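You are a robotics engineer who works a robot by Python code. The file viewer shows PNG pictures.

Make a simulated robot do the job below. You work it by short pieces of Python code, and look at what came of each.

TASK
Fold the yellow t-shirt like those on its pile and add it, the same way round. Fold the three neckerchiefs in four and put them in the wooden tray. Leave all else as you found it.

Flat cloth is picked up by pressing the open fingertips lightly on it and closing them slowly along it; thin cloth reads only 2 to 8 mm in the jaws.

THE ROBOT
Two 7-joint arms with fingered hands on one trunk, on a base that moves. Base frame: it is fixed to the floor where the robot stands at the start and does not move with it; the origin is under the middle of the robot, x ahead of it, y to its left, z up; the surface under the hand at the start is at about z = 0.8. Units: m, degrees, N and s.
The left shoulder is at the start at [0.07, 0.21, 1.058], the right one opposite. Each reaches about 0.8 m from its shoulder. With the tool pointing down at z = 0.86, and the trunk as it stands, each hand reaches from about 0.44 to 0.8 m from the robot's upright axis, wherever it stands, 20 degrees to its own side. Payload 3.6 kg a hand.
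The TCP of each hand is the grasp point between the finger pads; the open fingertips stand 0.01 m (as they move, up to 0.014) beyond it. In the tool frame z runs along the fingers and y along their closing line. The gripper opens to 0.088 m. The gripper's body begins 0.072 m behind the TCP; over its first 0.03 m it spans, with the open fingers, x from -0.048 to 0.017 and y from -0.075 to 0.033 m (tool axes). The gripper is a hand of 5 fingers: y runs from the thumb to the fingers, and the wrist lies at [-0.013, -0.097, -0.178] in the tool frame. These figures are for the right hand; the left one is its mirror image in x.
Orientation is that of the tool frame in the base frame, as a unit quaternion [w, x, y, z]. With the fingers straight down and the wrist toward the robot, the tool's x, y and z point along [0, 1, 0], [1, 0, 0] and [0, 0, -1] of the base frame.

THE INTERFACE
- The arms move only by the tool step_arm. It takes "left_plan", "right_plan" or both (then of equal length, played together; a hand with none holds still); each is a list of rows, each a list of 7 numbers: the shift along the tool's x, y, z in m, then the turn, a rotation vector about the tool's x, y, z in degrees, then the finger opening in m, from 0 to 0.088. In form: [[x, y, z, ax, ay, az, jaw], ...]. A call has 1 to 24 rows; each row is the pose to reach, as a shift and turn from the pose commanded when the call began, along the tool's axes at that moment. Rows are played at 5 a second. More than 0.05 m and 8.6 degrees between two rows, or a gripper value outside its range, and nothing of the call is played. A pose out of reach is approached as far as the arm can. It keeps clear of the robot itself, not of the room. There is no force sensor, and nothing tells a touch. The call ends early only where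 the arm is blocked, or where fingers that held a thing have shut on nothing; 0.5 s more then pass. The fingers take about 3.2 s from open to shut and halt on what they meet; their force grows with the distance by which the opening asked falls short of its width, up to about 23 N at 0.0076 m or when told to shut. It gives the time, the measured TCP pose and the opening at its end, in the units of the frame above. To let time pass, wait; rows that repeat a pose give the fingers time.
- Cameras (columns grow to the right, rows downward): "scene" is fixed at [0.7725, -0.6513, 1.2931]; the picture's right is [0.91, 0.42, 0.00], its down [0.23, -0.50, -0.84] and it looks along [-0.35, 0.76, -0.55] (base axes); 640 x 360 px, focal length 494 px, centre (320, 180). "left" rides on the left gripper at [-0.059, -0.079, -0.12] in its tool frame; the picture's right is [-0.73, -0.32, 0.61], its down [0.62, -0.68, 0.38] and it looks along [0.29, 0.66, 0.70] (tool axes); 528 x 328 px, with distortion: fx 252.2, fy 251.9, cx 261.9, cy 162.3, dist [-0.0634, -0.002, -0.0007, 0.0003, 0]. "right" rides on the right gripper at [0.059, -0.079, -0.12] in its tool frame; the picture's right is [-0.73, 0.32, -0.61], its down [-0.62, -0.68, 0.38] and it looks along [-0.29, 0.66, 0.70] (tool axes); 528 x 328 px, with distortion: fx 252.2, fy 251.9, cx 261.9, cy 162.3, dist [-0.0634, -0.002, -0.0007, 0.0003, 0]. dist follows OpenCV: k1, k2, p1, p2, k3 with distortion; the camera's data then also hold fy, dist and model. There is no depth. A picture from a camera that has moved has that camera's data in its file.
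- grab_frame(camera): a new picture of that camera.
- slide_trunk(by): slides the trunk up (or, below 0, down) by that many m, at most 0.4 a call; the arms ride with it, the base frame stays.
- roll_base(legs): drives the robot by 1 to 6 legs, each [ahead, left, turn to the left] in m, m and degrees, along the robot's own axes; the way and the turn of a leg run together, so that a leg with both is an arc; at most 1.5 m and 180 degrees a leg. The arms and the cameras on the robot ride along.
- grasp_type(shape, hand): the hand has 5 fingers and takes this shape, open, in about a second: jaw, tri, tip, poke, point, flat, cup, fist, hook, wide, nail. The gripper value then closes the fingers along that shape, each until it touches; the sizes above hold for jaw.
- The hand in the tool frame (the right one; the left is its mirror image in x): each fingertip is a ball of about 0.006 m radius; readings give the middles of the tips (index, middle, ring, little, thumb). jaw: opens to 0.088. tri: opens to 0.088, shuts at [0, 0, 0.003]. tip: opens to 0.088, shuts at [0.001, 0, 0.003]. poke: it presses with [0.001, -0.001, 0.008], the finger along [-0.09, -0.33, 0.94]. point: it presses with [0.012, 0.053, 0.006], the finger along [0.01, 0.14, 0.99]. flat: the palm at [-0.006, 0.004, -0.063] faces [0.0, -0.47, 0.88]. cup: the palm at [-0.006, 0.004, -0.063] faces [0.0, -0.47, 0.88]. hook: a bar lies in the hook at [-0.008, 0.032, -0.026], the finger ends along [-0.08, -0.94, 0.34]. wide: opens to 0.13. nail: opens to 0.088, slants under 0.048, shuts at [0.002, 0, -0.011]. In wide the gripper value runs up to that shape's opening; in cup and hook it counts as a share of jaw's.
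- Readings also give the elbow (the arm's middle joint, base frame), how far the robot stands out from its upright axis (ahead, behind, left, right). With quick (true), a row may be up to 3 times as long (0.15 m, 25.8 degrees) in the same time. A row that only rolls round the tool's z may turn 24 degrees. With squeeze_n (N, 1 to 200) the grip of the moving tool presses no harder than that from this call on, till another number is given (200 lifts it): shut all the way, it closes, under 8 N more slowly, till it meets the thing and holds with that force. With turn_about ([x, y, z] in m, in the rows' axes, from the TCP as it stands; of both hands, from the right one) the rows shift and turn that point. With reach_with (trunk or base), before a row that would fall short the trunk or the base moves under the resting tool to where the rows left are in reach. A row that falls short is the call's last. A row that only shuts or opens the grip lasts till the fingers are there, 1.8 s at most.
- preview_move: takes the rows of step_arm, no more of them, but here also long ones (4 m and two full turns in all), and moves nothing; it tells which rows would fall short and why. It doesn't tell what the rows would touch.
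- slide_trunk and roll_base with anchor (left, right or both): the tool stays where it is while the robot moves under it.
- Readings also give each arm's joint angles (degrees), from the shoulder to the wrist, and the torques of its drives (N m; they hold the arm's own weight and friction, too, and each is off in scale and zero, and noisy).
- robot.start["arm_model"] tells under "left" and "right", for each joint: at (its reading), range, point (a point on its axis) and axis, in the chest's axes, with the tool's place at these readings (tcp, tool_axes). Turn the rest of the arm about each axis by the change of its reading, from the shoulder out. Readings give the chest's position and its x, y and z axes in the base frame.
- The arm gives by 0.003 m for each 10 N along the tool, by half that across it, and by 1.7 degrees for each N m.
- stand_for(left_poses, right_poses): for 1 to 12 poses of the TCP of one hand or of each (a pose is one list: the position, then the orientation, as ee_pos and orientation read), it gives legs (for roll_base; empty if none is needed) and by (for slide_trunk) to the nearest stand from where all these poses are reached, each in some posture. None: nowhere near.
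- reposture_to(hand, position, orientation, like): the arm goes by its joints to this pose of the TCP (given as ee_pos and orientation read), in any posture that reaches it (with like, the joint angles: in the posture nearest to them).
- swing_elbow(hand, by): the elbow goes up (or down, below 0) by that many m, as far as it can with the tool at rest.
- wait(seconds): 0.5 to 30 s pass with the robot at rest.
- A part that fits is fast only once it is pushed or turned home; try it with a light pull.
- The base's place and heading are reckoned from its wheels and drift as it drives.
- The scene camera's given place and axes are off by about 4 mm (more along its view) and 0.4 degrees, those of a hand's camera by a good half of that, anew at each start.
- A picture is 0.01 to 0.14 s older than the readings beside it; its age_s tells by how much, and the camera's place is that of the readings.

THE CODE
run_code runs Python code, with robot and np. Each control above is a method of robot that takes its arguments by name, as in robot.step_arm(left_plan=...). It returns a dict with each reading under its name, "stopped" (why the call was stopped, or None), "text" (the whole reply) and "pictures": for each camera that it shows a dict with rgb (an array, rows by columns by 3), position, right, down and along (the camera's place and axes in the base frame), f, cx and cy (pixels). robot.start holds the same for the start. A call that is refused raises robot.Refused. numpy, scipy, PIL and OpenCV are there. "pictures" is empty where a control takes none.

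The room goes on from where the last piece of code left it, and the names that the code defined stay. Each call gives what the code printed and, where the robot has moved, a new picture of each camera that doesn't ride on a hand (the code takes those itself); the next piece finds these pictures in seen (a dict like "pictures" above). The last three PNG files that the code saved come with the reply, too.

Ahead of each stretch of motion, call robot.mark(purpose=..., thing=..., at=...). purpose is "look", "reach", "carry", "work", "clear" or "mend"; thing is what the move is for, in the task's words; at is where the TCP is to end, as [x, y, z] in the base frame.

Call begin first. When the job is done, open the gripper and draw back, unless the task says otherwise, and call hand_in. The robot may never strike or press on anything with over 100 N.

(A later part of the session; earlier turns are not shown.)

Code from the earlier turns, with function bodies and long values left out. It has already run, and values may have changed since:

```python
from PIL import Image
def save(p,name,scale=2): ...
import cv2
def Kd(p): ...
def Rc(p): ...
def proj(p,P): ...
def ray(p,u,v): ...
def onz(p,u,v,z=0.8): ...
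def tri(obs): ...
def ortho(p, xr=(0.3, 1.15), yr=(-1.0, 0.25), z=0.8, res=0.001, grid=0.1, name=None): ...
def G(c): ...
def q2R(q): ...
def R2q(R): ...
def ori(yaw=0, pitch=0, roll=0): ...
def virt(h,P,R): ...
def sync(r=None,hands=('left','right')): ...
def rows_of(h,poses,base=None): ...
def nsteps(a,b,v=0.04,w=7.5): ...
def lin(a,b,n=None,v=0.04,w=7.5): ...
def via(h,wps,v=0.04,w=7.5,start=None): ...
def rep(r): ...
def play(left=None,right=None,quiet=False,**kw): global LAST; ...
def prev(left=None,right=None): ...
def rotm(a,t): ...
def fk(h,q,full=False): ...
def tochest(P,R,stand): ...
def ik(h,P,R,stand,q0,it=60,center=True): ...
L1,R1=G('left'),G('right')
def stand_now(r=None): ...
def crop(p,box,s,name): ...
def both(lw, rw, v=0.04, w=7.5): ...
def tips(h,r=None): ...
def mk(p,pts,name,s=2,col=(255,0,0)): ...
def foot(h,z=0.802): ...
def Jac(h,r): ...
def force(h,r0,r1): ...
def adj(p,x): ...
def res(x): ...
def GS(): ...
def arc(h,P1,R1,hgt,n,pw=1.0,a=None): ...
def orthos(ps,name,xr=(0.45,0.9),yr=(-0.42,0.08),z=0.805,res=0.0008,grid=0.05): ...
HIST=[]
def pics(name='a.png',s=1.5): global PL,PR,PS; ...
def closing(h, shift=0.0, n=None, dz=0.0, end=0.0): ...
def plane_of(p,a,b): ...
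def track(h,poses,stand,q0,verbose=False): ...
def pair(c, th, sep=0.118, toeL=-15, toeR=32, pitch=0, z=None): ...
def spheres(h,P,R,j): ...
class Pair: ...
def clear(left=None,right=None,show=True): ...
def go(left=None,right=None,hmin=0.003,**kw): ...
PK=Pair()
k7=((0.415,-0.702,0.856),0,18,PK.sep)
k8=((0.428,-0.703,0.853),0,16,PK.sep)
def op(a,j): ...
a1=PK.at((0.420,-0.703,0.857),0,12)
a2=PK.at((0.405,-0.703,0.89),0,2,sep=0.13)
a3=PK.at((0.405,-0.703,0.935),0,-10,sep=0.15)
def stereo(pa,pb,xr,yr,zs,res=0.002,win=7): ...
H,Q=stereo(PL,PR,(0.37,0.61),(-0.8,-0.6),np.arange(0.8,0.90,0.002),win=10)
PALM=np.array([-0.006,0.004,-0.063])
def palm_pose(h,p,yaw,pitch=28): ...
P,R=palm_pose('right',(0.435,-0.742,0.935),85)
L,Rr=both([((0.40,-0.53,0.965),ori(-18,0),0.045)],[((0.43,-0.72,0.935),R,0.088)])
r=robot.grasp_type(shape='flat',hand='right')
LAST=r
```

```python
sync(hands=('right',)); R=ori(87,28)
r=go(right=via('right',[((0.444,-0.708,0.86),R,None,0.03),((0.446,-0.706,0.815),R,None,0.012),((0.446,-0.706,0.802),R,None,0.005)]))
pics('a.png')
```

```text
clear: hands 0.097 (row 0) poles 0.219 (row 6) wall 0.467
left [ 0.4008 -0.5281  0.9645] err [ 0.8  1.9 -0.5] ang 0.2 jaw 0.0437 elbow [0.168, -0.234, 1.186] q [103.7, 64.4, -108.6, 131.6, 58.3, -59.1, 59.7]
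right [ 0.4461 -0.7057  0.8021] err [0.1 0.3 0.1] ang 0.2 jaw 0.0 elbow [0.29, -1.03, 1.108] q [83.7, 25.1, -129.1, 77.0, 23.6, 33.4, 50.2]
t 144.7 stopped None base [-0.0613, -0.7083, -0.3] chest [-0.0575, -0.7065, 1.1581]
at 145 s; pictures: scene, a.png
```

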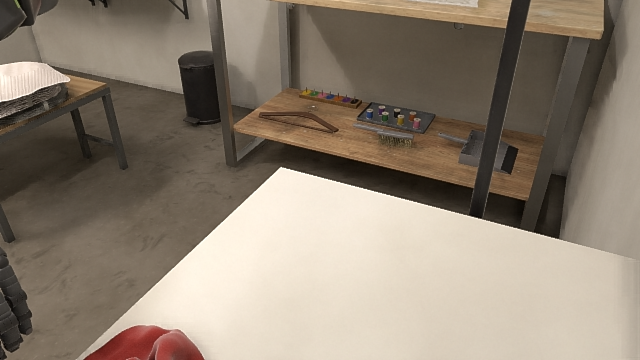

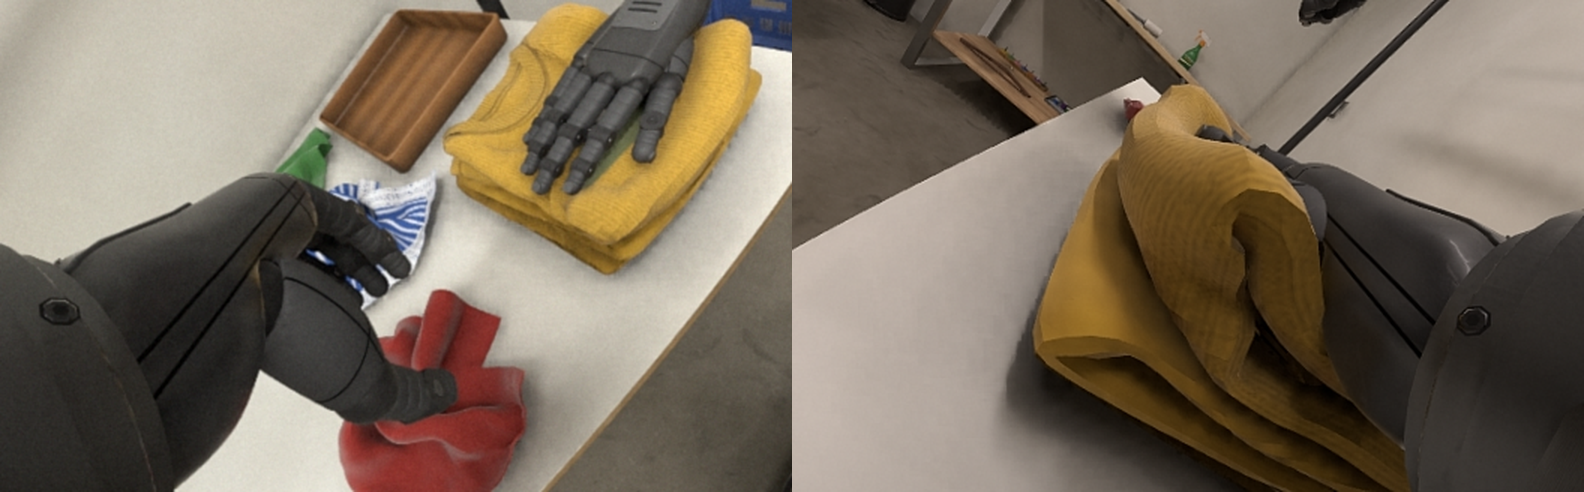

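```python
print(tips('right').round(3))
r=go(right=via('right',[((0.446,-0.706,0.796),R,None,0.003)]))
assert LAST['right_ee_pos'][2]<0.802
r=go(right=via('right',[((0.444,-0.706,0.845),R,None,0.02),((0.41,-0.702,0.848),R,None,0.02),((0.404,-0.702,0.81),R,None,0.012),((0.404,-0.702,0.795),R,None,0.004)]))
pics('a.png')
r=go(right=via('right',[((0.404,-0.704,0.83),R,None,0.015),((0.41,-0.72,0.90),R,None,0.03)]))
pics('b.png')
```

```text
[[ 0.439 -0.644  0.859]
 [ 0.459 -0.635  0.859]
 [ 0.477 -0.645  0.859]
 [ 0.494 -0.667  0.857]
 [ 0.413 -0.681  0.86 ]]
clear: hands 0.145 (row 0) poles 0.219 (row 0) wall 0.467
left [ 0.4007 -0.5281  0.9645] err [ 0.7  1.9 -0.5] ang 0.2 jaw 0.0437 elbow [0.168, -0.234, 1.186] q [103.7, 64.4, -108.6, 131.5, 58.3, -59.1, 59.7]
right [ 0.4465 -0.7056  0.7963] err [0.5 0.4 0.3] ang 0.3 jaw 0.0 elbow [0.29, -1.028, 1.103] q [82.7, 24.7, -128.9, 75.9, 23.5, 33.8, 49.8]
t 146.7 stopped None base [-0.0613, -0.7083, -0.3] chest [-0.0577, -0.7065, 1.1581]
clear: hands 0.109 (row 4) poles 0.220 (row 0) wall 0.468
left [ 0.4008 -0.5282  0.9645] err [ 0.8  1.8 -0.5] ang 0.2 jaw 0.0437 elbow [0.168, -0.234, 1.186] q [103.7, 64.4, -108.6, 131.5, 58.3, -59.1, 59.7]
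right [ 0.4042 -0.701   0.7956] err [0.2 1.  0.6] ang 0.3 jaw 0.0 elbow [0.279, -1.052, 1.1] q [81.4, 29.9, -126.1, 87.5, 22.1, 25.7, 46.5]
t 150.1 stopped None base [-0.0613, -0.7083, -0.3] chest [-0.0577, -0.7066, 1.1581]
clear: hands 0.104 (row 5) poles 0.255 (row 5) wall 0.503
left [ 0.4008 -0.5283  0.9645] err [ 0.8  1.7 -0.5] ang 0.2 jaw 0.0437 elbow [0.168, -0.234, 1.186] q [103.7, 64.4, -108.5, 131.5, 58.5, -59.1, 59.6]
right [ 0.41   -0.7197  0.8999] err [ 0.   0.3 -0.1] ang 0.2 jaw 0.0 elbow [0.27, -1.077, 1.187] q [100.7, 34.8, -132.6, 99.9, 24.3, 25.9, 54.9]
t 152.2 stopped None base [-0.0613, -0.7083, -0.3] chest [-0.0576, -0.7067, 1.1575]
at 152 s; pictures: scene, a.png, b.png
```

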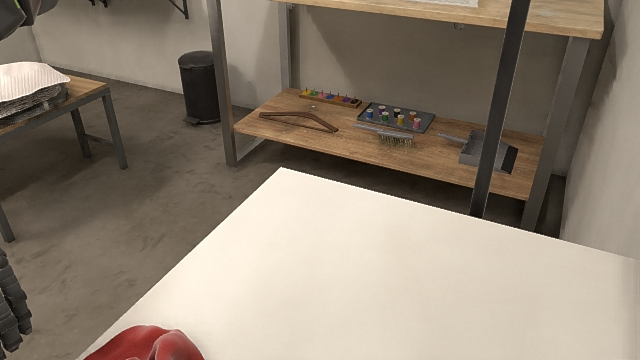

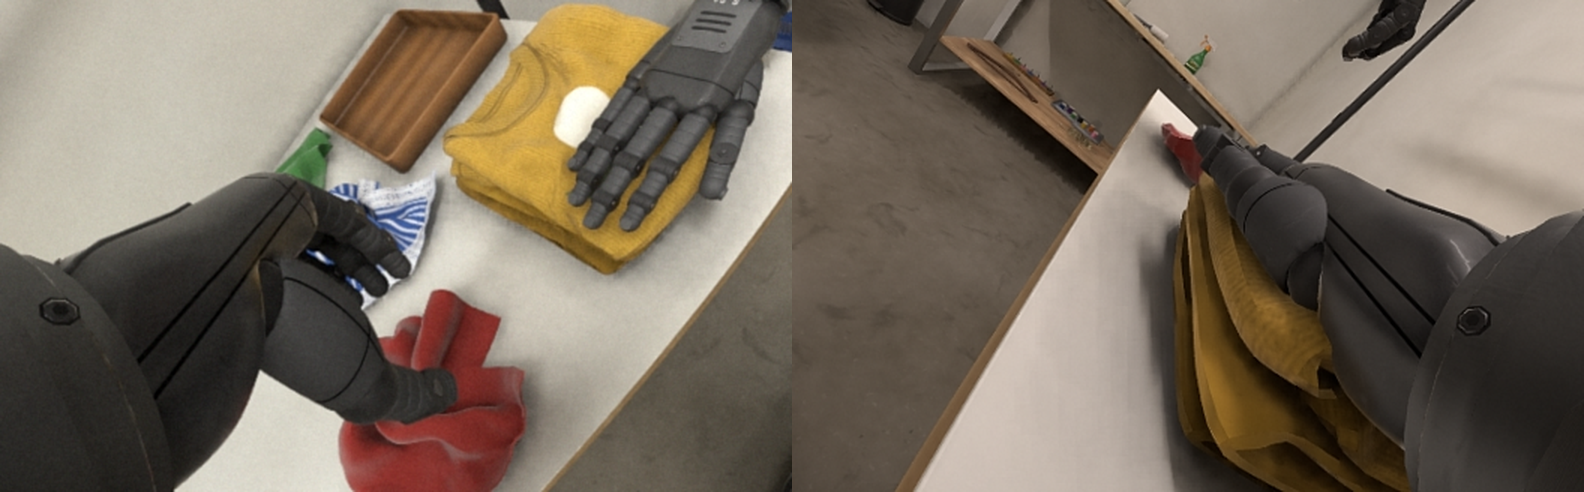

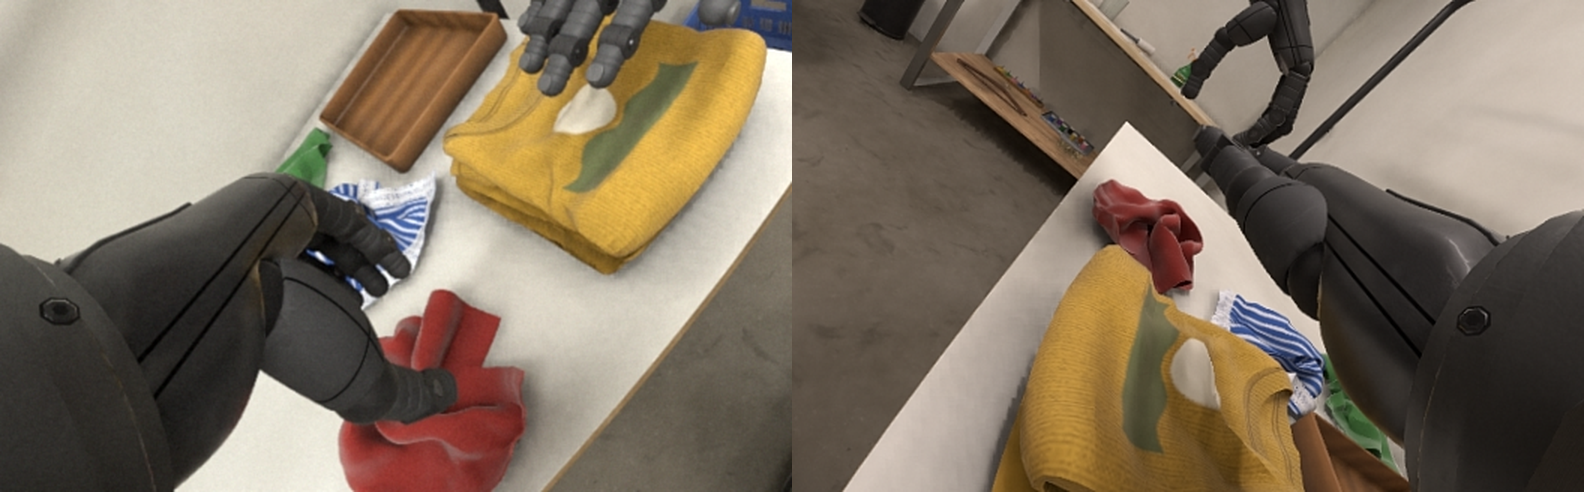

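```python
for nm,a,b in [('band right near',(699,62),(1124,446)),('band right far',(661,66),(1163,452)),('disc right',(606,88),(1221,409))]:
    print(nm,tri([(PL,a[0]/1.5-.5,a[1]/1.5-.5),(PR,(b[0]-792)/1.5-.5,b[1]/1.5-.5)]))
crop(R1,(0,135,175,320),6,'a.png'); crop(PL,(200,110,380,328),5,'b.png')
ims=[np.array(mk(h[0],[],None,1)) for h in HIST[-26:]]
print(len(HIST))
```

```text
band right near (array([ 0.41970645, -0.75031533,  0.85838502]), [0.0027631616921924146, 0.0027631616921925473])
band right far (array([ 0.44027935, -0.74359749,  0.8578055 ]), [0.002633326159401384, 0.0026333261594012267])
disc right (array([ 0.46330602, -0.71502736,  0.86827917]), [0.006820845487408262, 0.0068208454874082326])
37
at 152 s; pictures: a.png, b.png
```

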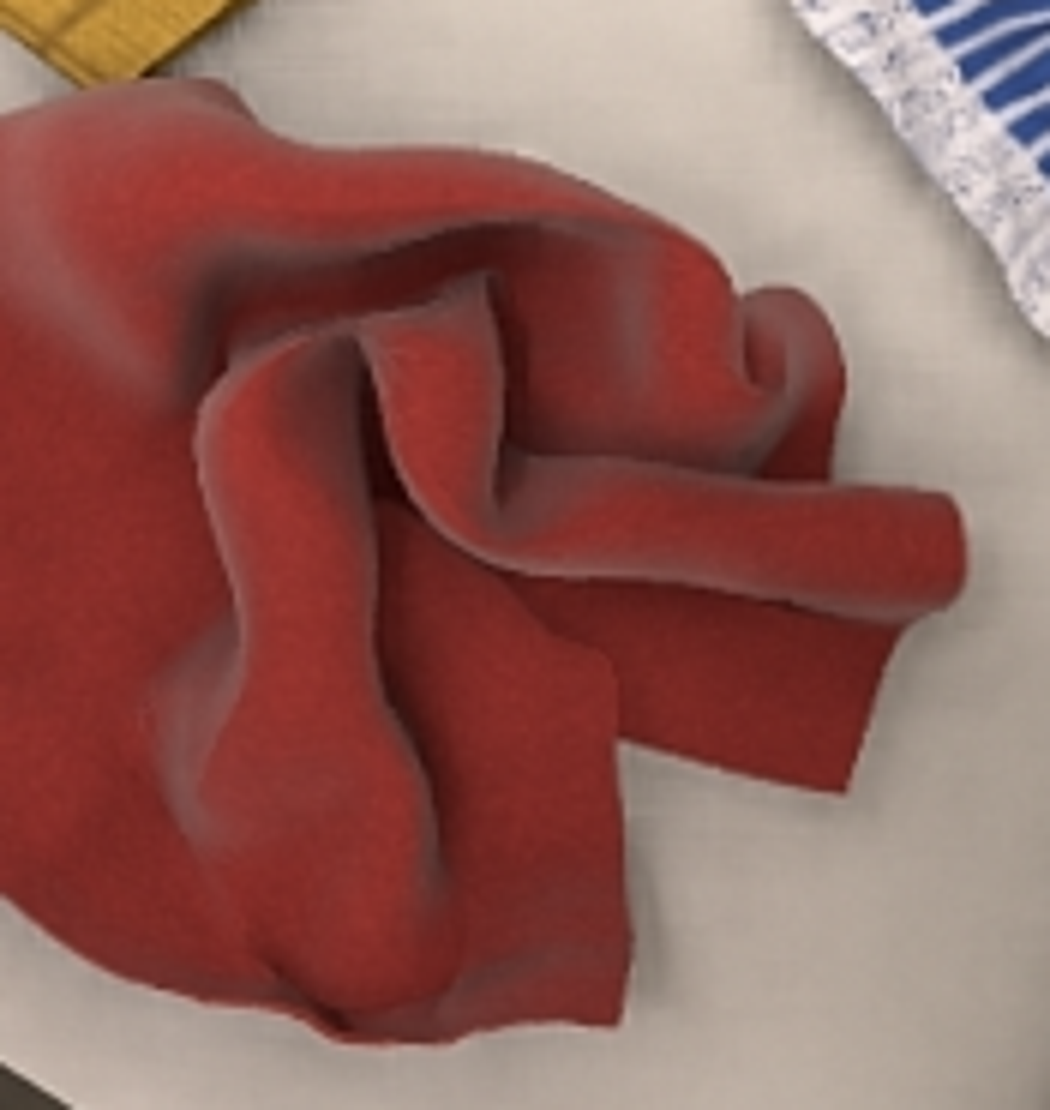

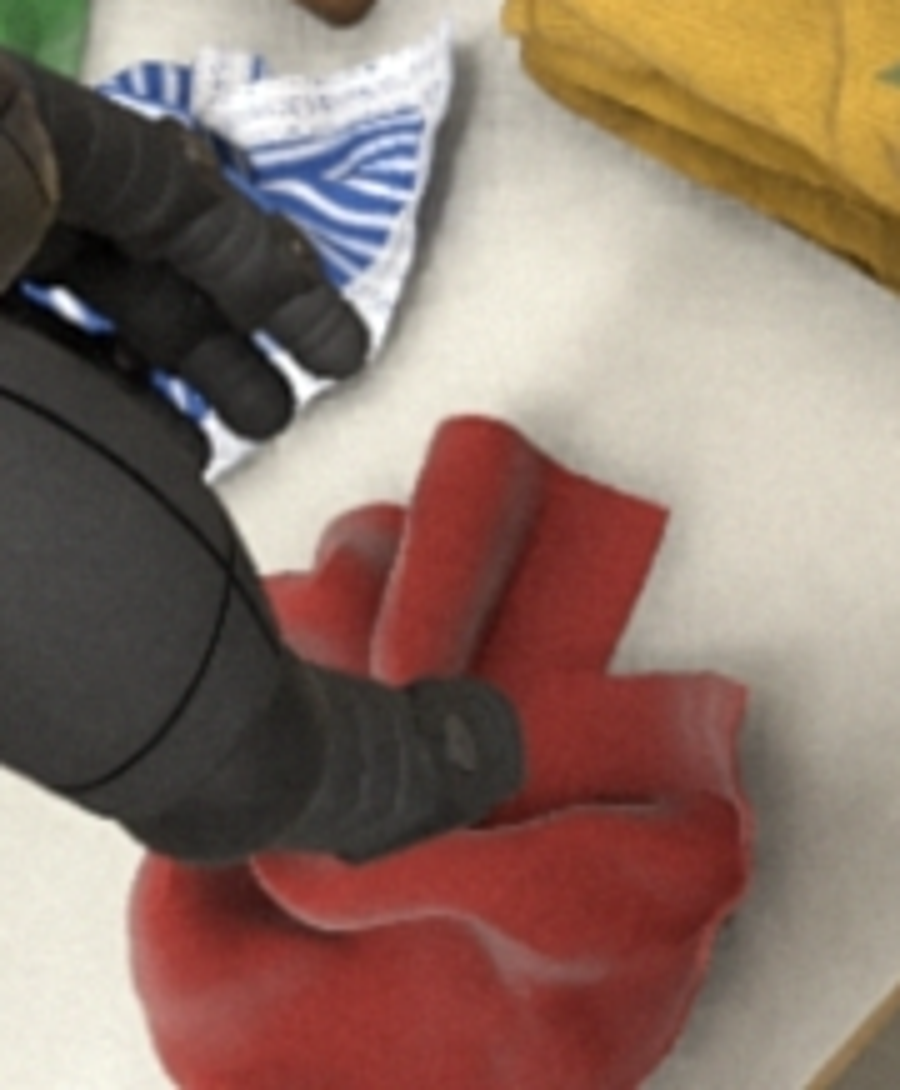

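```python
robot.mark(purpose='reach',thing='blue striped neckerchief',at=[0.56,-0.60,0.95])
sync()
L,Rr=both([((0.43,-0.575,0.955),ori(-50,0),0.036)],[((0.43,-0.83,0.96),ori(60,0),0.088)])
r=go(L,Rr,quiet=True)
r=robot.grasp_type(shape='jaw',hand='right'); LAST=r
r=robot.roll_base(legs=[[0.13,0.215,0]]); LAST=r; sync(); rep(r)
pics('a.png'); orthos([PL,PR],'b.png',xr=(0.4,0.98),yr=(-0.75,-0.3),z=0.805,res=0.0007)
```

```text
clear: hands 0.108 (row 0) poles 0.229 (row 5) wall 0.479
left [ 0.563  -0.3599  0.9542] err [0. 0. 0.] ang 0.0 jaw 0.0367 elbow [0.338, -0.046, 1.19] q [102.4, 55.7, -109.6, 116.4, 83.4, -42.1, 14.4]
right [ 0.5619 -0.615   0.9592] err [0. 0. 0.] ang 0.0 jaw 0.0878 elbow [0.348, -0.878, 1.302] q [129.9, 37.2, -146.9, 112.2, -49.6, 17.6, 156.0]
t 157.8 stopped None base [0.0726, -0.4918, -0.5] chest [0.0749, -0.4911, 1.1578]
at 158 s; pictures: scene, a.png, b.png
```

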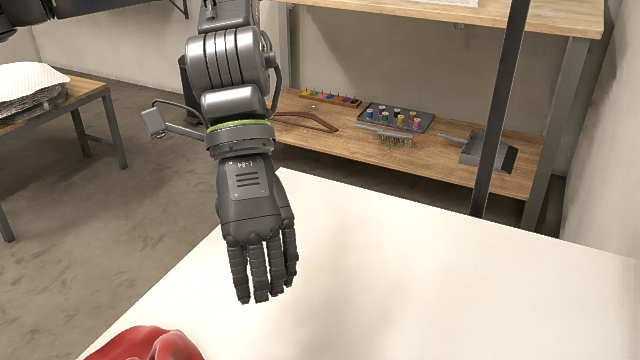

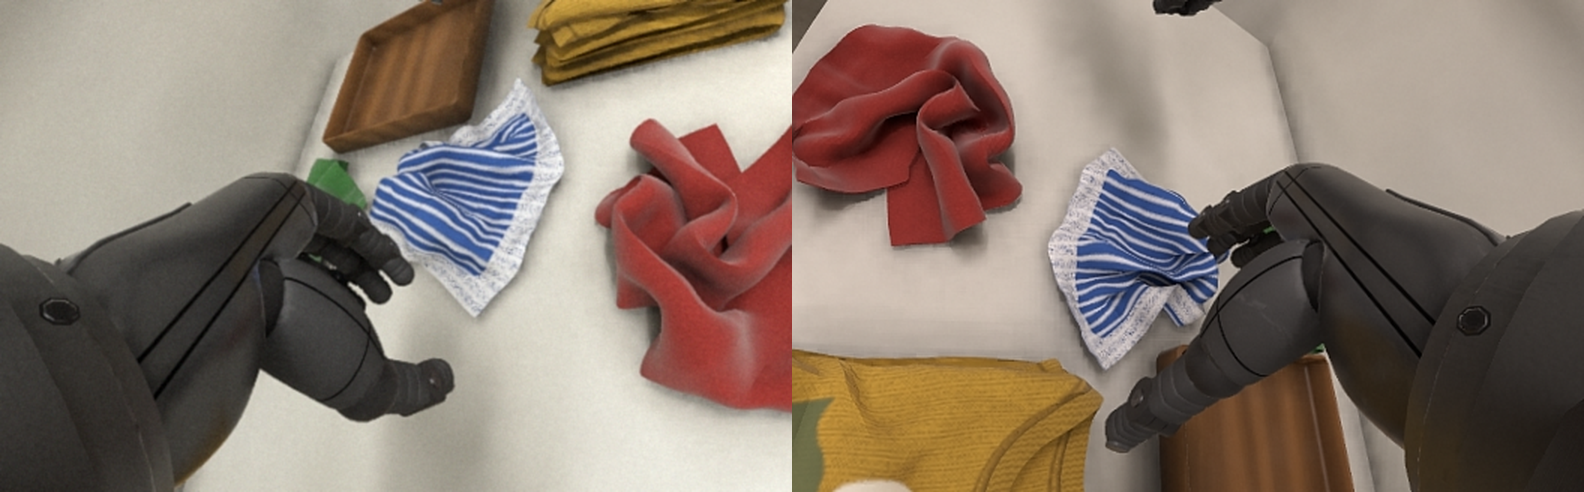

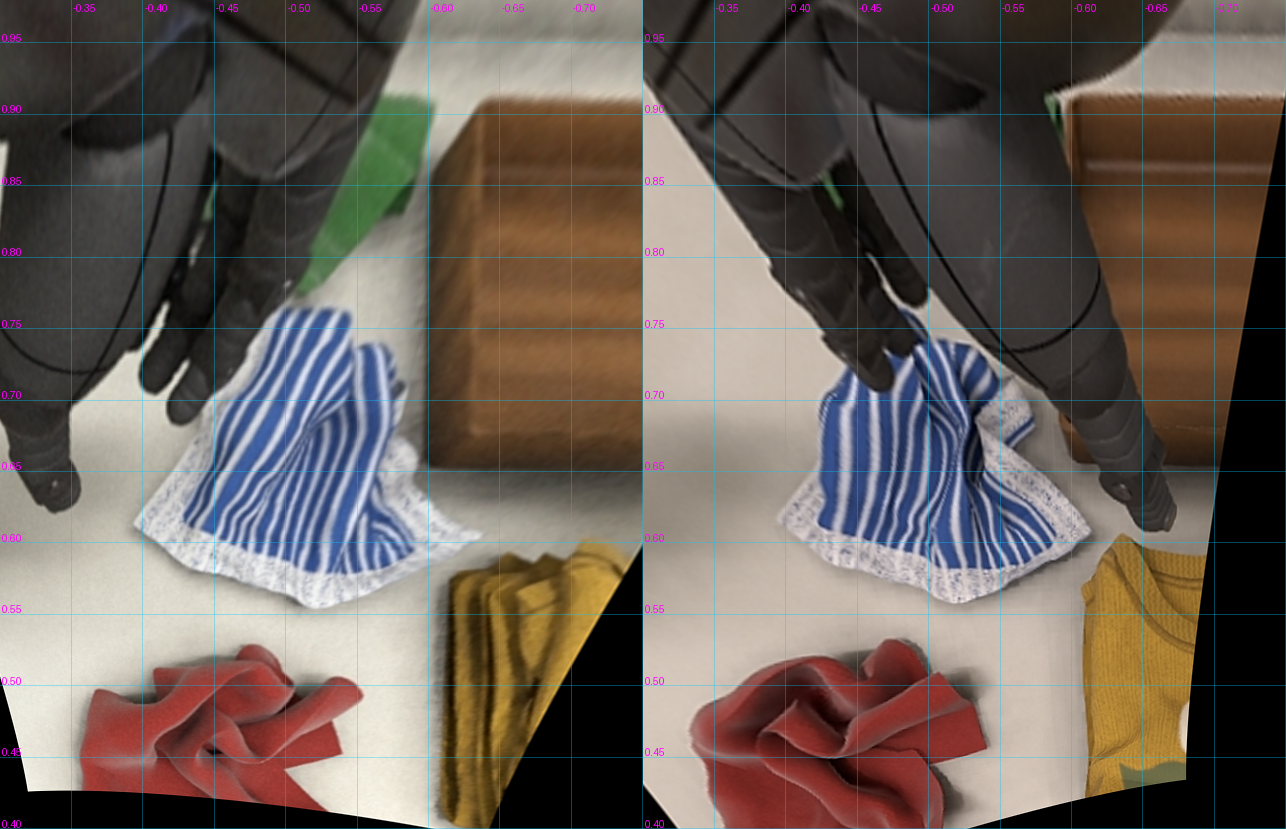

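```python
def T(a,b,s=1.5,off=792,pl=None,pr=None):
    X,e=tri([(pl or PL,a[0]/s-.5,a[1]/s-.5),(pr or PR,(b[0]-off)/s-.5,b[1]/s-.5)]); return X.round(4),round(e[0],4)
print('A',T((476,318),(1114,147))); print('B',T((519,78),(1106,370)))
print('A inner',T((482,276),(1108,169))); print('B inner',T((526,114),(1100,338)))
print('red C1',T((716,124),(890,246)))
print('tray NL rim',T((470,118),(1160,350)))
crop(PL,(230,20,400,230),5,'a.png'); crop(PR,(150,80,320,270),5,'b.png')
for yaw in (77,90):
    print(ik('right',(0.607,-0.595,0.81),ori(yaw),stand_now(),[80,45,-90,100,100,-50,-40]))
```

```text
A (array([ 0.615 , -0.3929,  0.8044]), 0.0022)
B (array([ 0.5973, -0.6166,  0.8241]), 0.0019)
A inner (array([ 0.6094, -0.4262,  0.8094]), 0.001)
B inner (array([ 0.5982, -0.5897,  0.8052]), 0.005)
red C1 (array([ 0.454 , -0.5401,  0.8037]), 0.0014)
tray NL rim (array([ 0.6537, -0.5978,  0.8101]), 0.0026)
(array([ 62.13812048,  37.98572361, -78.69183363,  82.56470115,
        94.32228839, -51.75650617, -43.95969063]), np.float64(6.3798275038198e-08), np.float64(1.4412131658566197e-05), np.float64(29.24349382504169))
(array([ 64.00484637,  34.65886043, -79.48286699,  75.46146478,
       103.20315154, -59.01178715, -61.81163518]), np.float64(1.2547412826201349e-07), np.float64(2.4758162190743487e-05), np.float64(21.988212853340023))
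at 158 s; pictures: a.png, b.png
```

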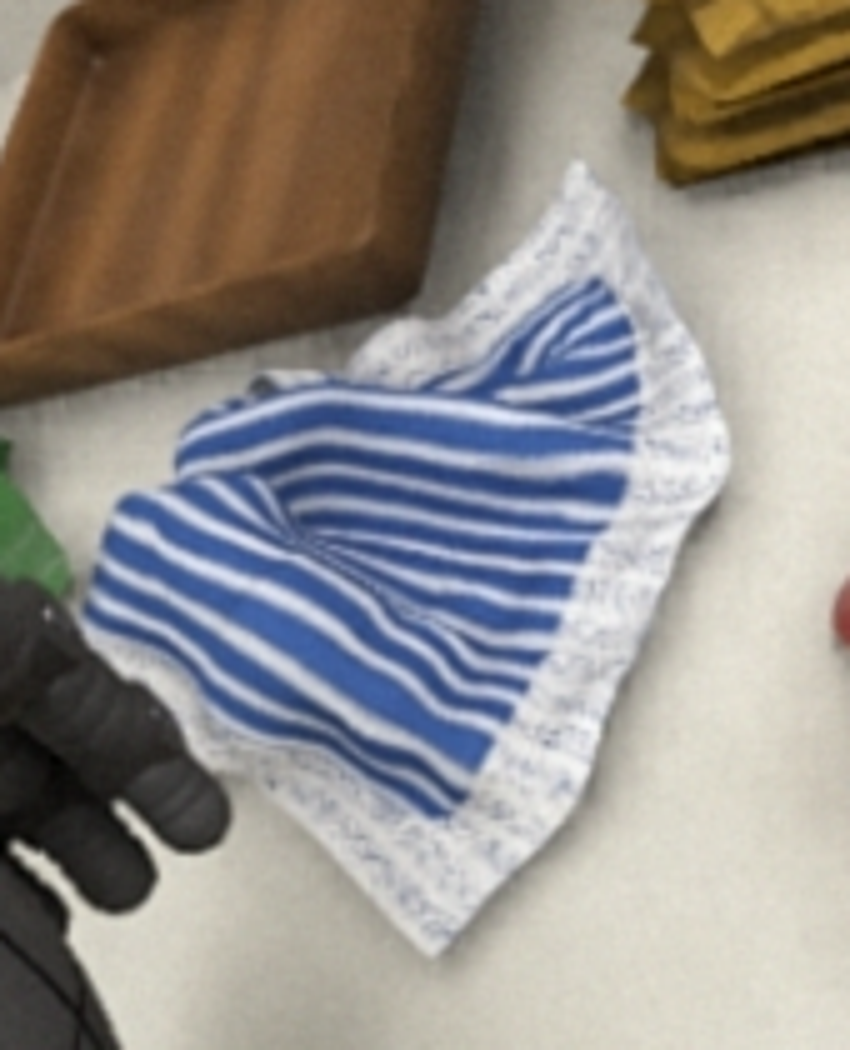

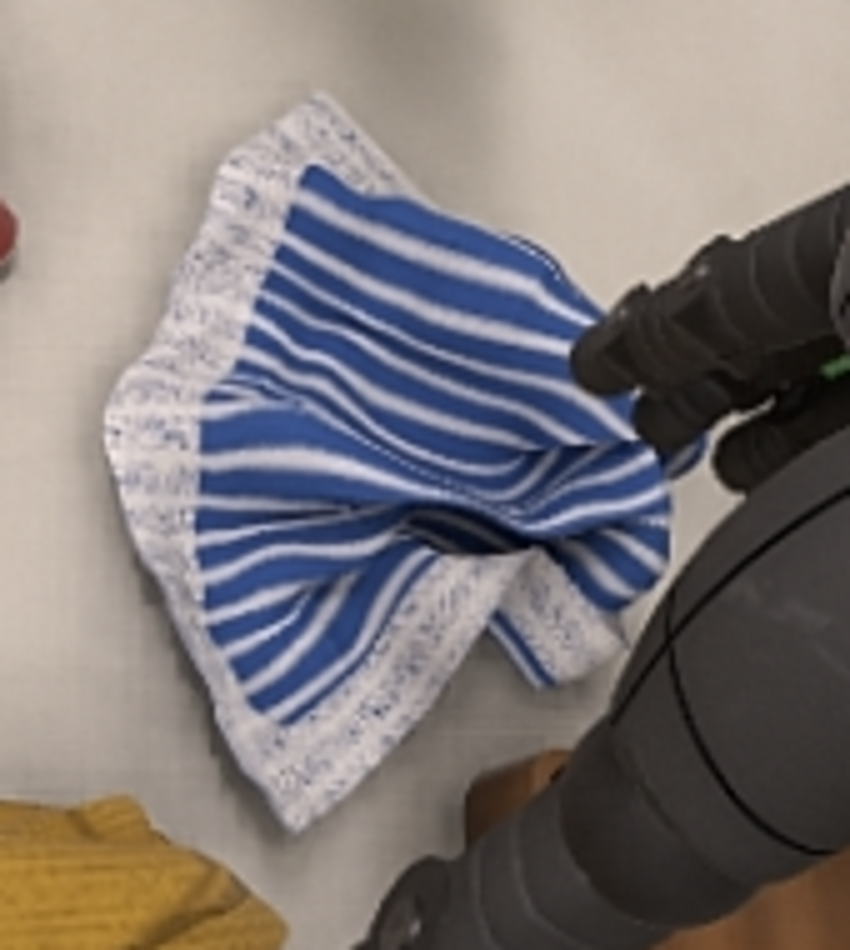

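```python
robot.mark(purpose='reach',thing='blue striped neckerchief, two corners',at=[0.603,-0.611,0.81])
r=robot.reposture_to(hand='right',position=[0.603,-0.60,0.94],orientation=R2q(ori(88)),like=[85,38,-88,92,110,-50,-45]); LAST=r; sync(); rep(r)
L,Rr=both([((0.615,-0.414,0.875),ori(-88),0.027,0.02)],[((0.604,-0.606,0.885),ori(90),0.027)])
r=go(L,Rr)
pics('a.png')
Image.fromarray(np.hstack([np.array(mk(PL,foot('left',0.803),None,1.5)),np.array(mk(PR,foot('right',0.806),None,1.5))])).save('a.png')
```

```text
left [ 0.5624 -0.3609  0.9549] err [0. 0. 0.] ang 0.0 jaw 0.0367 elbow [0.337, -0.046, 1.19] q [102.5, 55.8, -109.6, 116.5, 83.4, -42.2, 14.5]
right [ 0.6027 -0.6002  0.9393] err [0. 0. 0.] ang 0.0 jaw 0.0878 elbow [0.388, -0.885, 1.156] q [90.5, 41.1, -97.6, 87.9, 118.9, -56.9, -51.8]
t 161.2 stopped None base [0.0726, -0.4917, -0.5] chest [0.0745, -0.4921, 1.1575]
clear: hands 0.086 (row 8) poles 0.088 (row 8) wall 0.292
left [ 0.6148 -0.4145  0.8743] err [-0.2 -0.5 -0.7] ang 0.4 jaw 0.028 elbow [0.407, -0.128, 1.122] q [83.3, 35.9, -98.7, 81.8, 116.9, -51.0, -55.1]
right [ 0.6045 -0.6055  0.8854] err [0.5 0.5 0.4] ang 0.2 jaw 0.0262 elbow [0.389, -0.88, 1.126] q [83.6, 40.0, -97.0, 84.0, 117.8, -55.0, -58.8]
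t 164.0 stopped None base [0.0726, -0.4917, -0.5] chest [0.075, -0.4924, 1.1576]
at 164 s; pictures: scene, a.png
```

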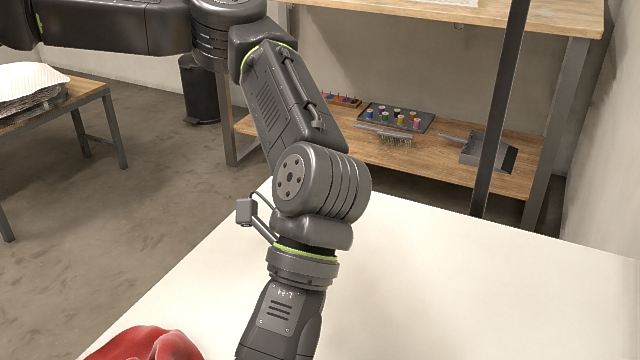

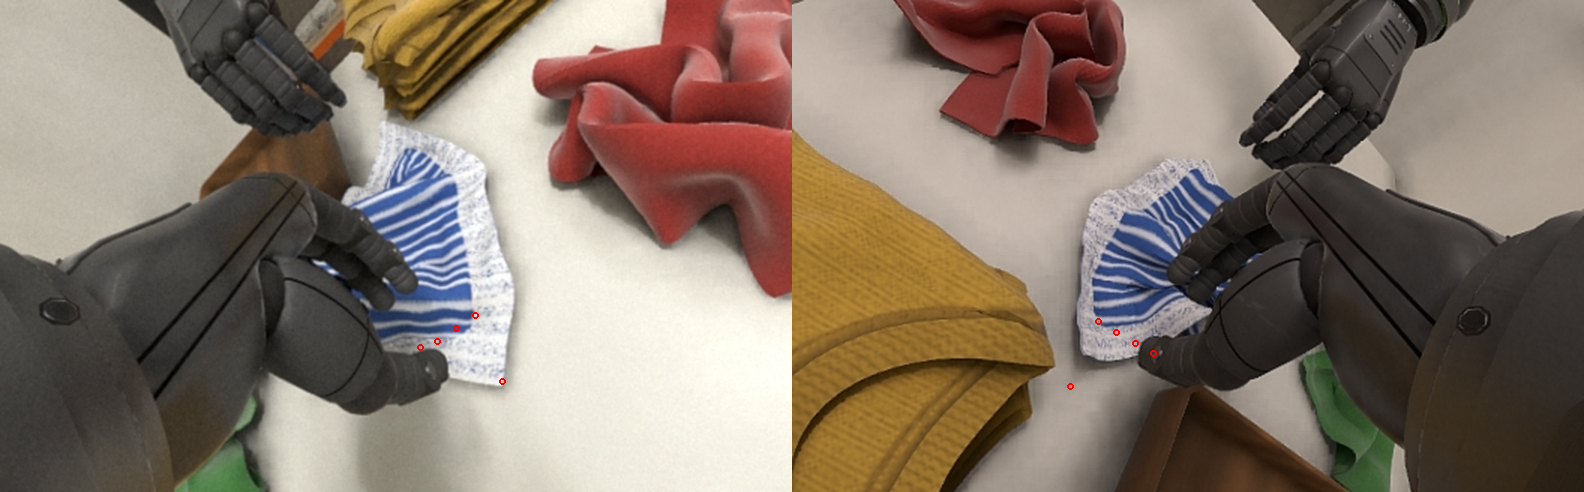

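```python
L,Rr=both([((0.615,-0.417,0.822),ori(-88,0.5),None,0.02),((0.615,-0.417,0.808),None,None,0.005)],[((0.602,-0.608,0.822),ori(90,0.5),None),((0.602,-0.608,0.808),None,None)])
r=go(L,Rr)
pics('a.png')
r=play(closing('left',0.008),closing('right',0.008))
for h in ('left','right'): print(r[h+'_fingertips'])
pics('b.png')
```

```text
clear: hands 0.086 (row 3) poles 0.086 (row 3) wall 0.292
left [ 0.6152 -0.4176  0.8103] err [ 0.2 -0.6  2.3] ang 0.2 jaw 0.0283 elbow [0.408, -0.144, 1.084] q [75.3, 32.6, -97.8, 75.2, 115.2, -47.7, -60.6]
right [ 0.6027 -0.6063  0.8106] err [0.7 1.7 2.6] ang 0.3 jaw 0.0262 elbow [0.389, -0.868, 1.086] q [74.9, 37.3, -97.5, 77.6, 117.5, -49.8, -66.4]
t 166.0 stopped None base [0.0726, -0.4917, -0.5] chest [0.0734, -0.4923, 1.1574]
left [ 0.6153 -0.4248  0.8102] err [0.  0.2 2.1] ang 0.2 jaw 0.0 elbow [0.411, -0.149, 1.087] q [76.1, 31.5, -99.3, 74.8, 116.3, -46.7, -60.5]
right [ 0.6025 -0.5988  0.8109] err [0.5 1.2 2.8] ang 0.2 jaw 0.0 elbow [0.392, -0.864, 1.086] q [74.9, 36.4, -97.6, 77.7, 116.9, -49.4, -65.4]
t 168.0 stopped None base [0.0726, -0.4917, -0.5] chest [0.0735, -0.4922, 1.158]
[[-0.0058, 0.0043, 0.0028], [0.0097, 0.0049, 0.0034], [0.0231, 0.0001, 0.0008], [0.0371, 0.0015, -0.0102], [0.001, 0.0029, -0.0004]]
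[[0.0034, 0.0027, 0.0043], [-0.0104, -0.0001, 0.0024], [-0.0227, -0.0018, -0.0002], [-0.0365, -0.0008, -0.0098], [-0.0019, -0.0022, 0.0039]]
at 168 s; pictures: scene, a.png, b.png
```

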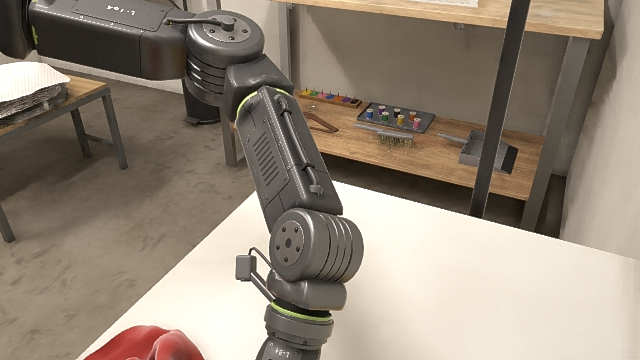

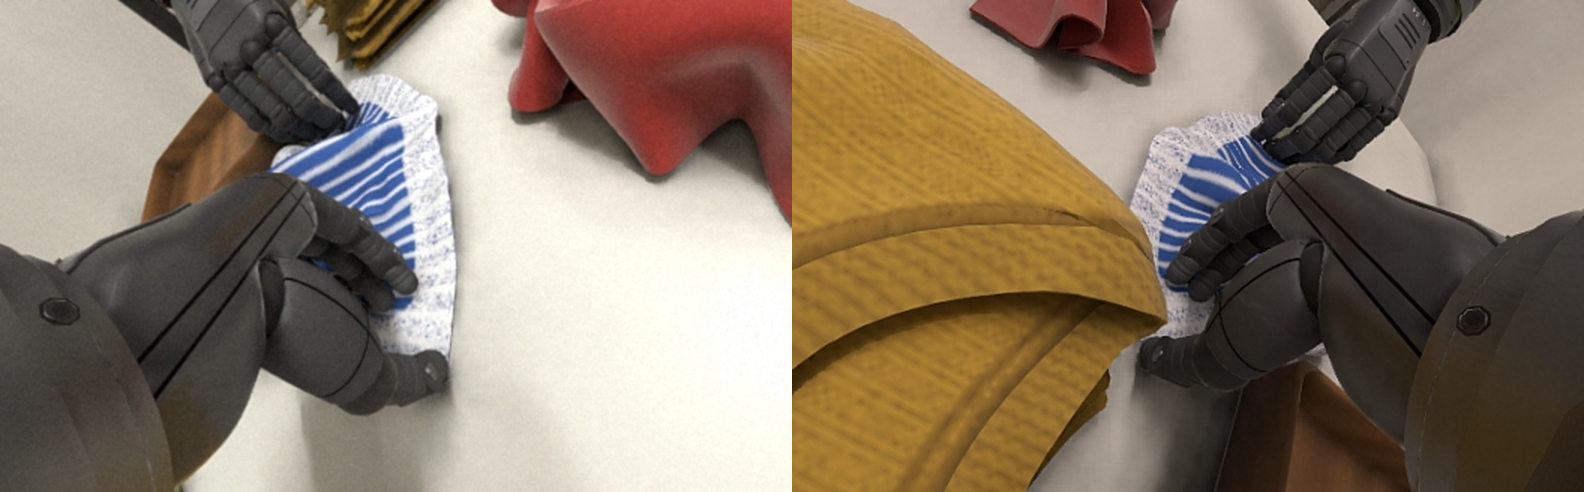

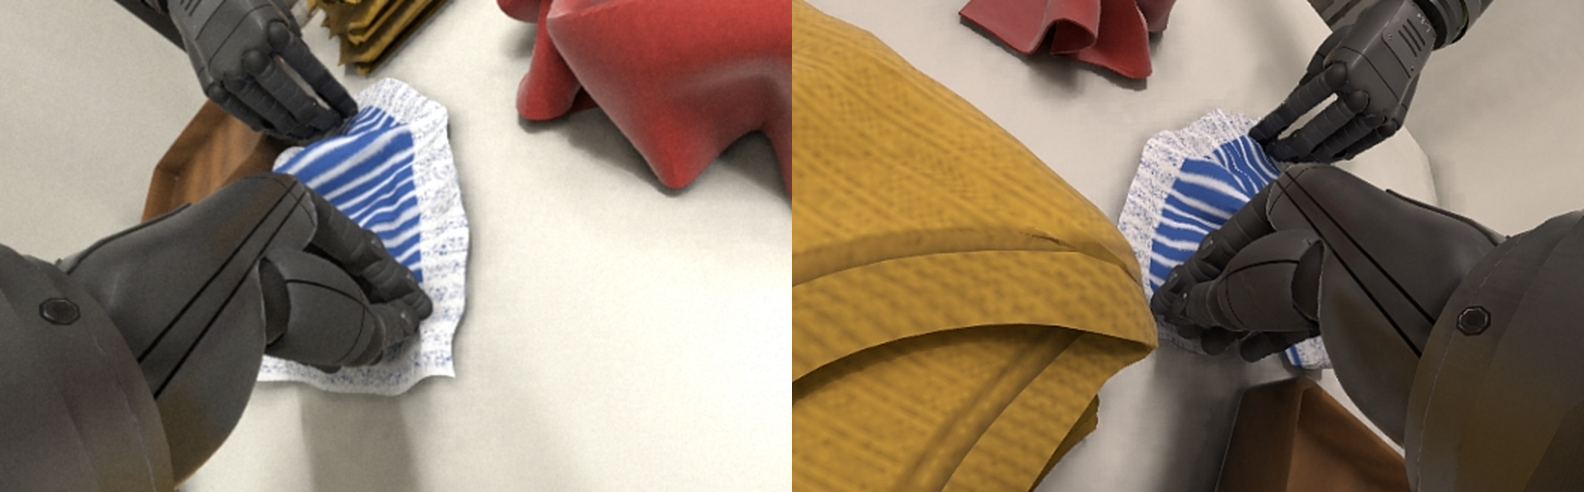

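```python
robot.mark(purpose='mend',thing='blue striped neckerchief, two corners',at=[0.615,-0.424,0.806])
L,Rr=both([((0.615,-0.425,0.818),ori(-88,1),0.008,0.008),((0.615,-0.424,0.826),ori(-88,2.5),0.036)],[((0.602,-0.60,0.818),ori(90,1),0.008),((0.603,-0.595,0.826),ori(90,2.5),0.036)])
r=go(L,Rr)
for h in ('left','right'): print(r[h+'_fingertips'],tips(h)[:,2].round(4))
pics('a.png')
Image.fromarray(np.hstack([np.array(mk(PL,foot('left',0.802),None,1.5)),np.array(mk(PR,foot('right',0.802),None,1.5))])).save('a.png')
crop(PR,(200,140,340,280),6,'b.png')
```

```text
clear: hands 0.058 (row 5) poles 0.089 (row 5) wall 0.292
left [ 0.6149 -0.4244  0.8259] err [-0.1 -0.4 -0.1] ang 0.2 jaw 0.0367 elbow [0.407, -0.14, 1.09] q [76.4, 33.5, -97.4, 77.1, 117.2, -47.2, -60.7]
right [ 0.6036 -0.5941  0.8269] err [0.6 0.9 0.9] ang 0.3 jaw 0.036 elbow [0.39, -0.8679, 1.089] q [75.3, 37.4, -95.7, 79.0, 118.1, -50.2, -65.4]
t 171.2 stopped None base [0.0726, -0.4917, -0.5] chest [0.075, -0.4924, 1.1579]
[[-0.0061, 0.0252, 0.0037], [0.0092, 0.0249, 0.0024], [0.0233, 0.0245, 0.0], [0.036, 0.0248, -0.0101], [0.0016, -0.0258, 0.002]] [0.8233 0.8246 0.827  0.8371 0.8228]
[[0.0049, 0.0243, 0.0036], [-0.0087, 0.0239, 0.0024], [-0.0233, 0.0233, 0.0002], [-0.0358, 0.0259, -0.0099], [-0.0001, -0.0241, 0.0032]] [0.8245 0.8257 0.8279 0.8381 0.8225]
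at 171 s; pictures: scene, a.png, b.png
```

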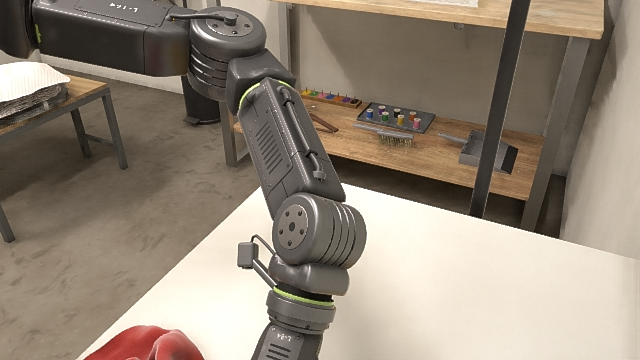

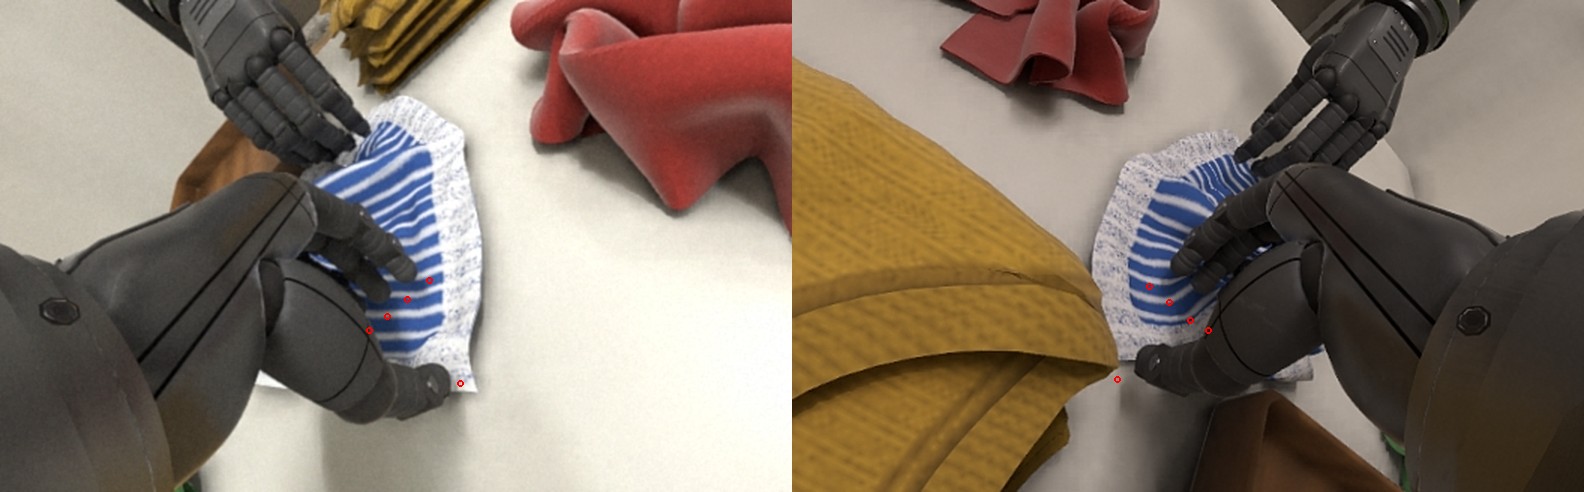

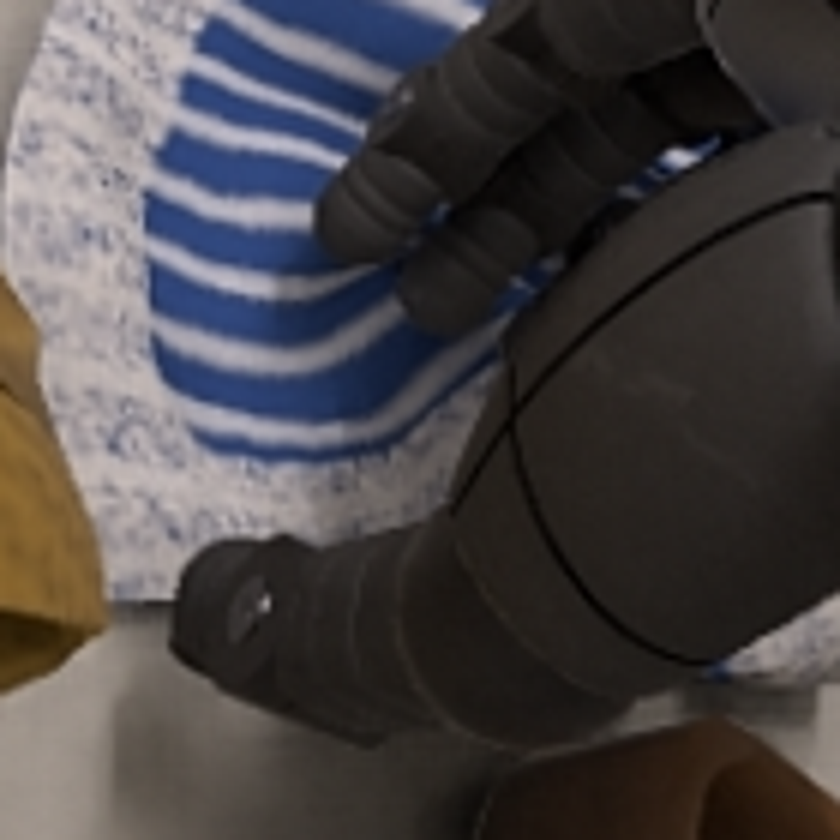

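```python
print(onz(PR,200+105/6,140+600/6,0.803),onz(PR,200+105/6,140+600/6,0.815))
L,Rr=both([((0.616,-0.425,0.815),None,None,0.006),((0.616,-0.425,0.8065),None,None,0.0045)],[((0.601,-0.582,0.817),None,None),((0.601,-0.582,0.8065),None,None)])
r=go(L,Rr)
for h in ('left','right'): print(r[h+'_fingertips'],tips(h)[:,2].round(4))
L=closing('left',0.003,n=4,end=0.017)[:-1]; Rr=closing('right',0.003,n=4,end=0.017)[:-1]
r=play(L,Rr)
for h in ('left','right'): print(r[h+'_fingertips'],tips(h)[:,2].round(4))
pics('a.png',2)
```

```text
[ 0.60050403 -0.61126043  0.803     ] [ 0.59579515 -0.61702242  0.815     ]
clear: hands 0.045 (row 5) poles 0.093 (row 0) wall 0.291
left [ 0.6152 -0.4253  0.811 ] err [-0.8 -0.3  4.5] ang 0.4 jaw 0.0367 elbow [0.408, -0.146, 1.08] q [74.4, 32.2, -97.0, 74.6, 116.8, -46.9, -62.3]
right [ 0.6014 -0.5806  0.8115] err [0.4 1.4 5. ] ang 0.4 jaw 0.0364 elbow [0.395, -0.857, 1.082] q [74.5, 34.8, -97.3, 77.3, 118.1, -48.0, -65.5]
t 173.1 stopped None base [0.0726, -0.4917, -0.5] chest [0.0723, -0.4923, 1.1574]
[[-0.0058, 0.0239, 0.0038], [0.0092, 0.0243, 0.0028], [0.0233, 0.0245, 0.0], [0.036, 0.0248, -0.0101], [0.0016, -0.0244, 0.0016]] [0.8081 0.8092 0.8121 0.8223 0.8084]
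[[0.0049, 0.0243, 0.0036], [-0.0087, 0.0239, 0.0024], [-0.0233, 0.0233, 0.0002], [-0.0358, 0.0259, -0.0099], [-0.0002, -0.0237, 0.0023]] [0.809  0.8103 0.8125 0.8228 0.8081]
left [ 0.6154 -0.4298  0.811 ] err [-0.7 -1.8  4.4] ang 0.3 jaw 0.0168 elbow [0.409, -0.148, 1.079] q [74.3, 31.7, -96.8, 74.5, 116.8, -46.7, -62.1]
right [ 0.6013 -0.5771  0.8114] err [0.3 1.9 4.8] ang 0.3 jaw 0.015 elbow [0.396, -0.855, 1.081] q [74.4, 34.5, -97.2, 77.3, 118.1, -47.8, -65.3]
t 176.2 stopped None base [0.0726, -0.4917, -0.5] chest [0.0727, -0.4924, 1.1572]
[[-0.005, 0.0148, 0.0025], [0.0091, 0.0147, 0.0034], [0.0225, 0.0148, 0.0007], [0.0364, 0.0174, -0.0096], [0.001, -0.0116, 0.0019]] [0.8091 0.8083 0.811  0.8215 0.8086]
[[0.0055, 0.0148, 0.0042], [-0.009, 0.0138, 0.0043], [-0.0234, 0.0148, -0.0002], [-0.0361, 0.0164, -0.01], [0.0004, -0.0139, 0.0031]] [0.8079 0.8078 0.8124 0.8223 0.8076]
at 177 s; pictures: scene
```

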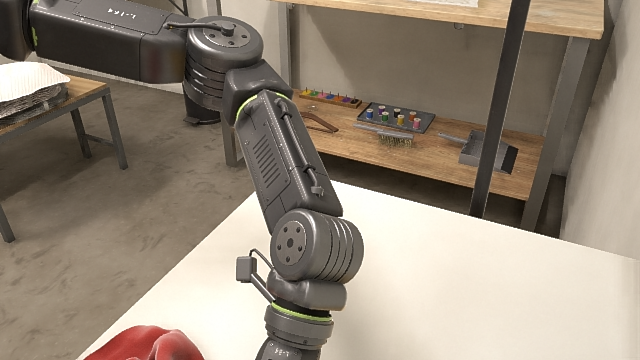

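```python
pics('a.png')
a=Image.fromarray(PL['rgb'].astype(np.uint8)).crop((200,140,340,280)).resize((700,700),Image.BICUBIC); b=Image.fromarray(PR['rgb'].astype(np.uint8)).crop((190,140,330,280)).resize((700,700),Image.BICUBIC)
def zoom2(name='b.png'):
    a=Image.fromarray(PL['rgb'].astype(np.uint8)).crop((200,140,340,280)).resize((700,700),Image.BICUBIC); b=Image.fromarray(PR['rgb'].astype(np.uint8)).crop((190,140,330,280)).resize((700,700),Image.BICUBIC)
    Image.fromarray(np.hstack([np.array(a),np.array(b)])).save(name)
zoom2()
```

```text
at 177 s; pictures: a.png, b.png
```

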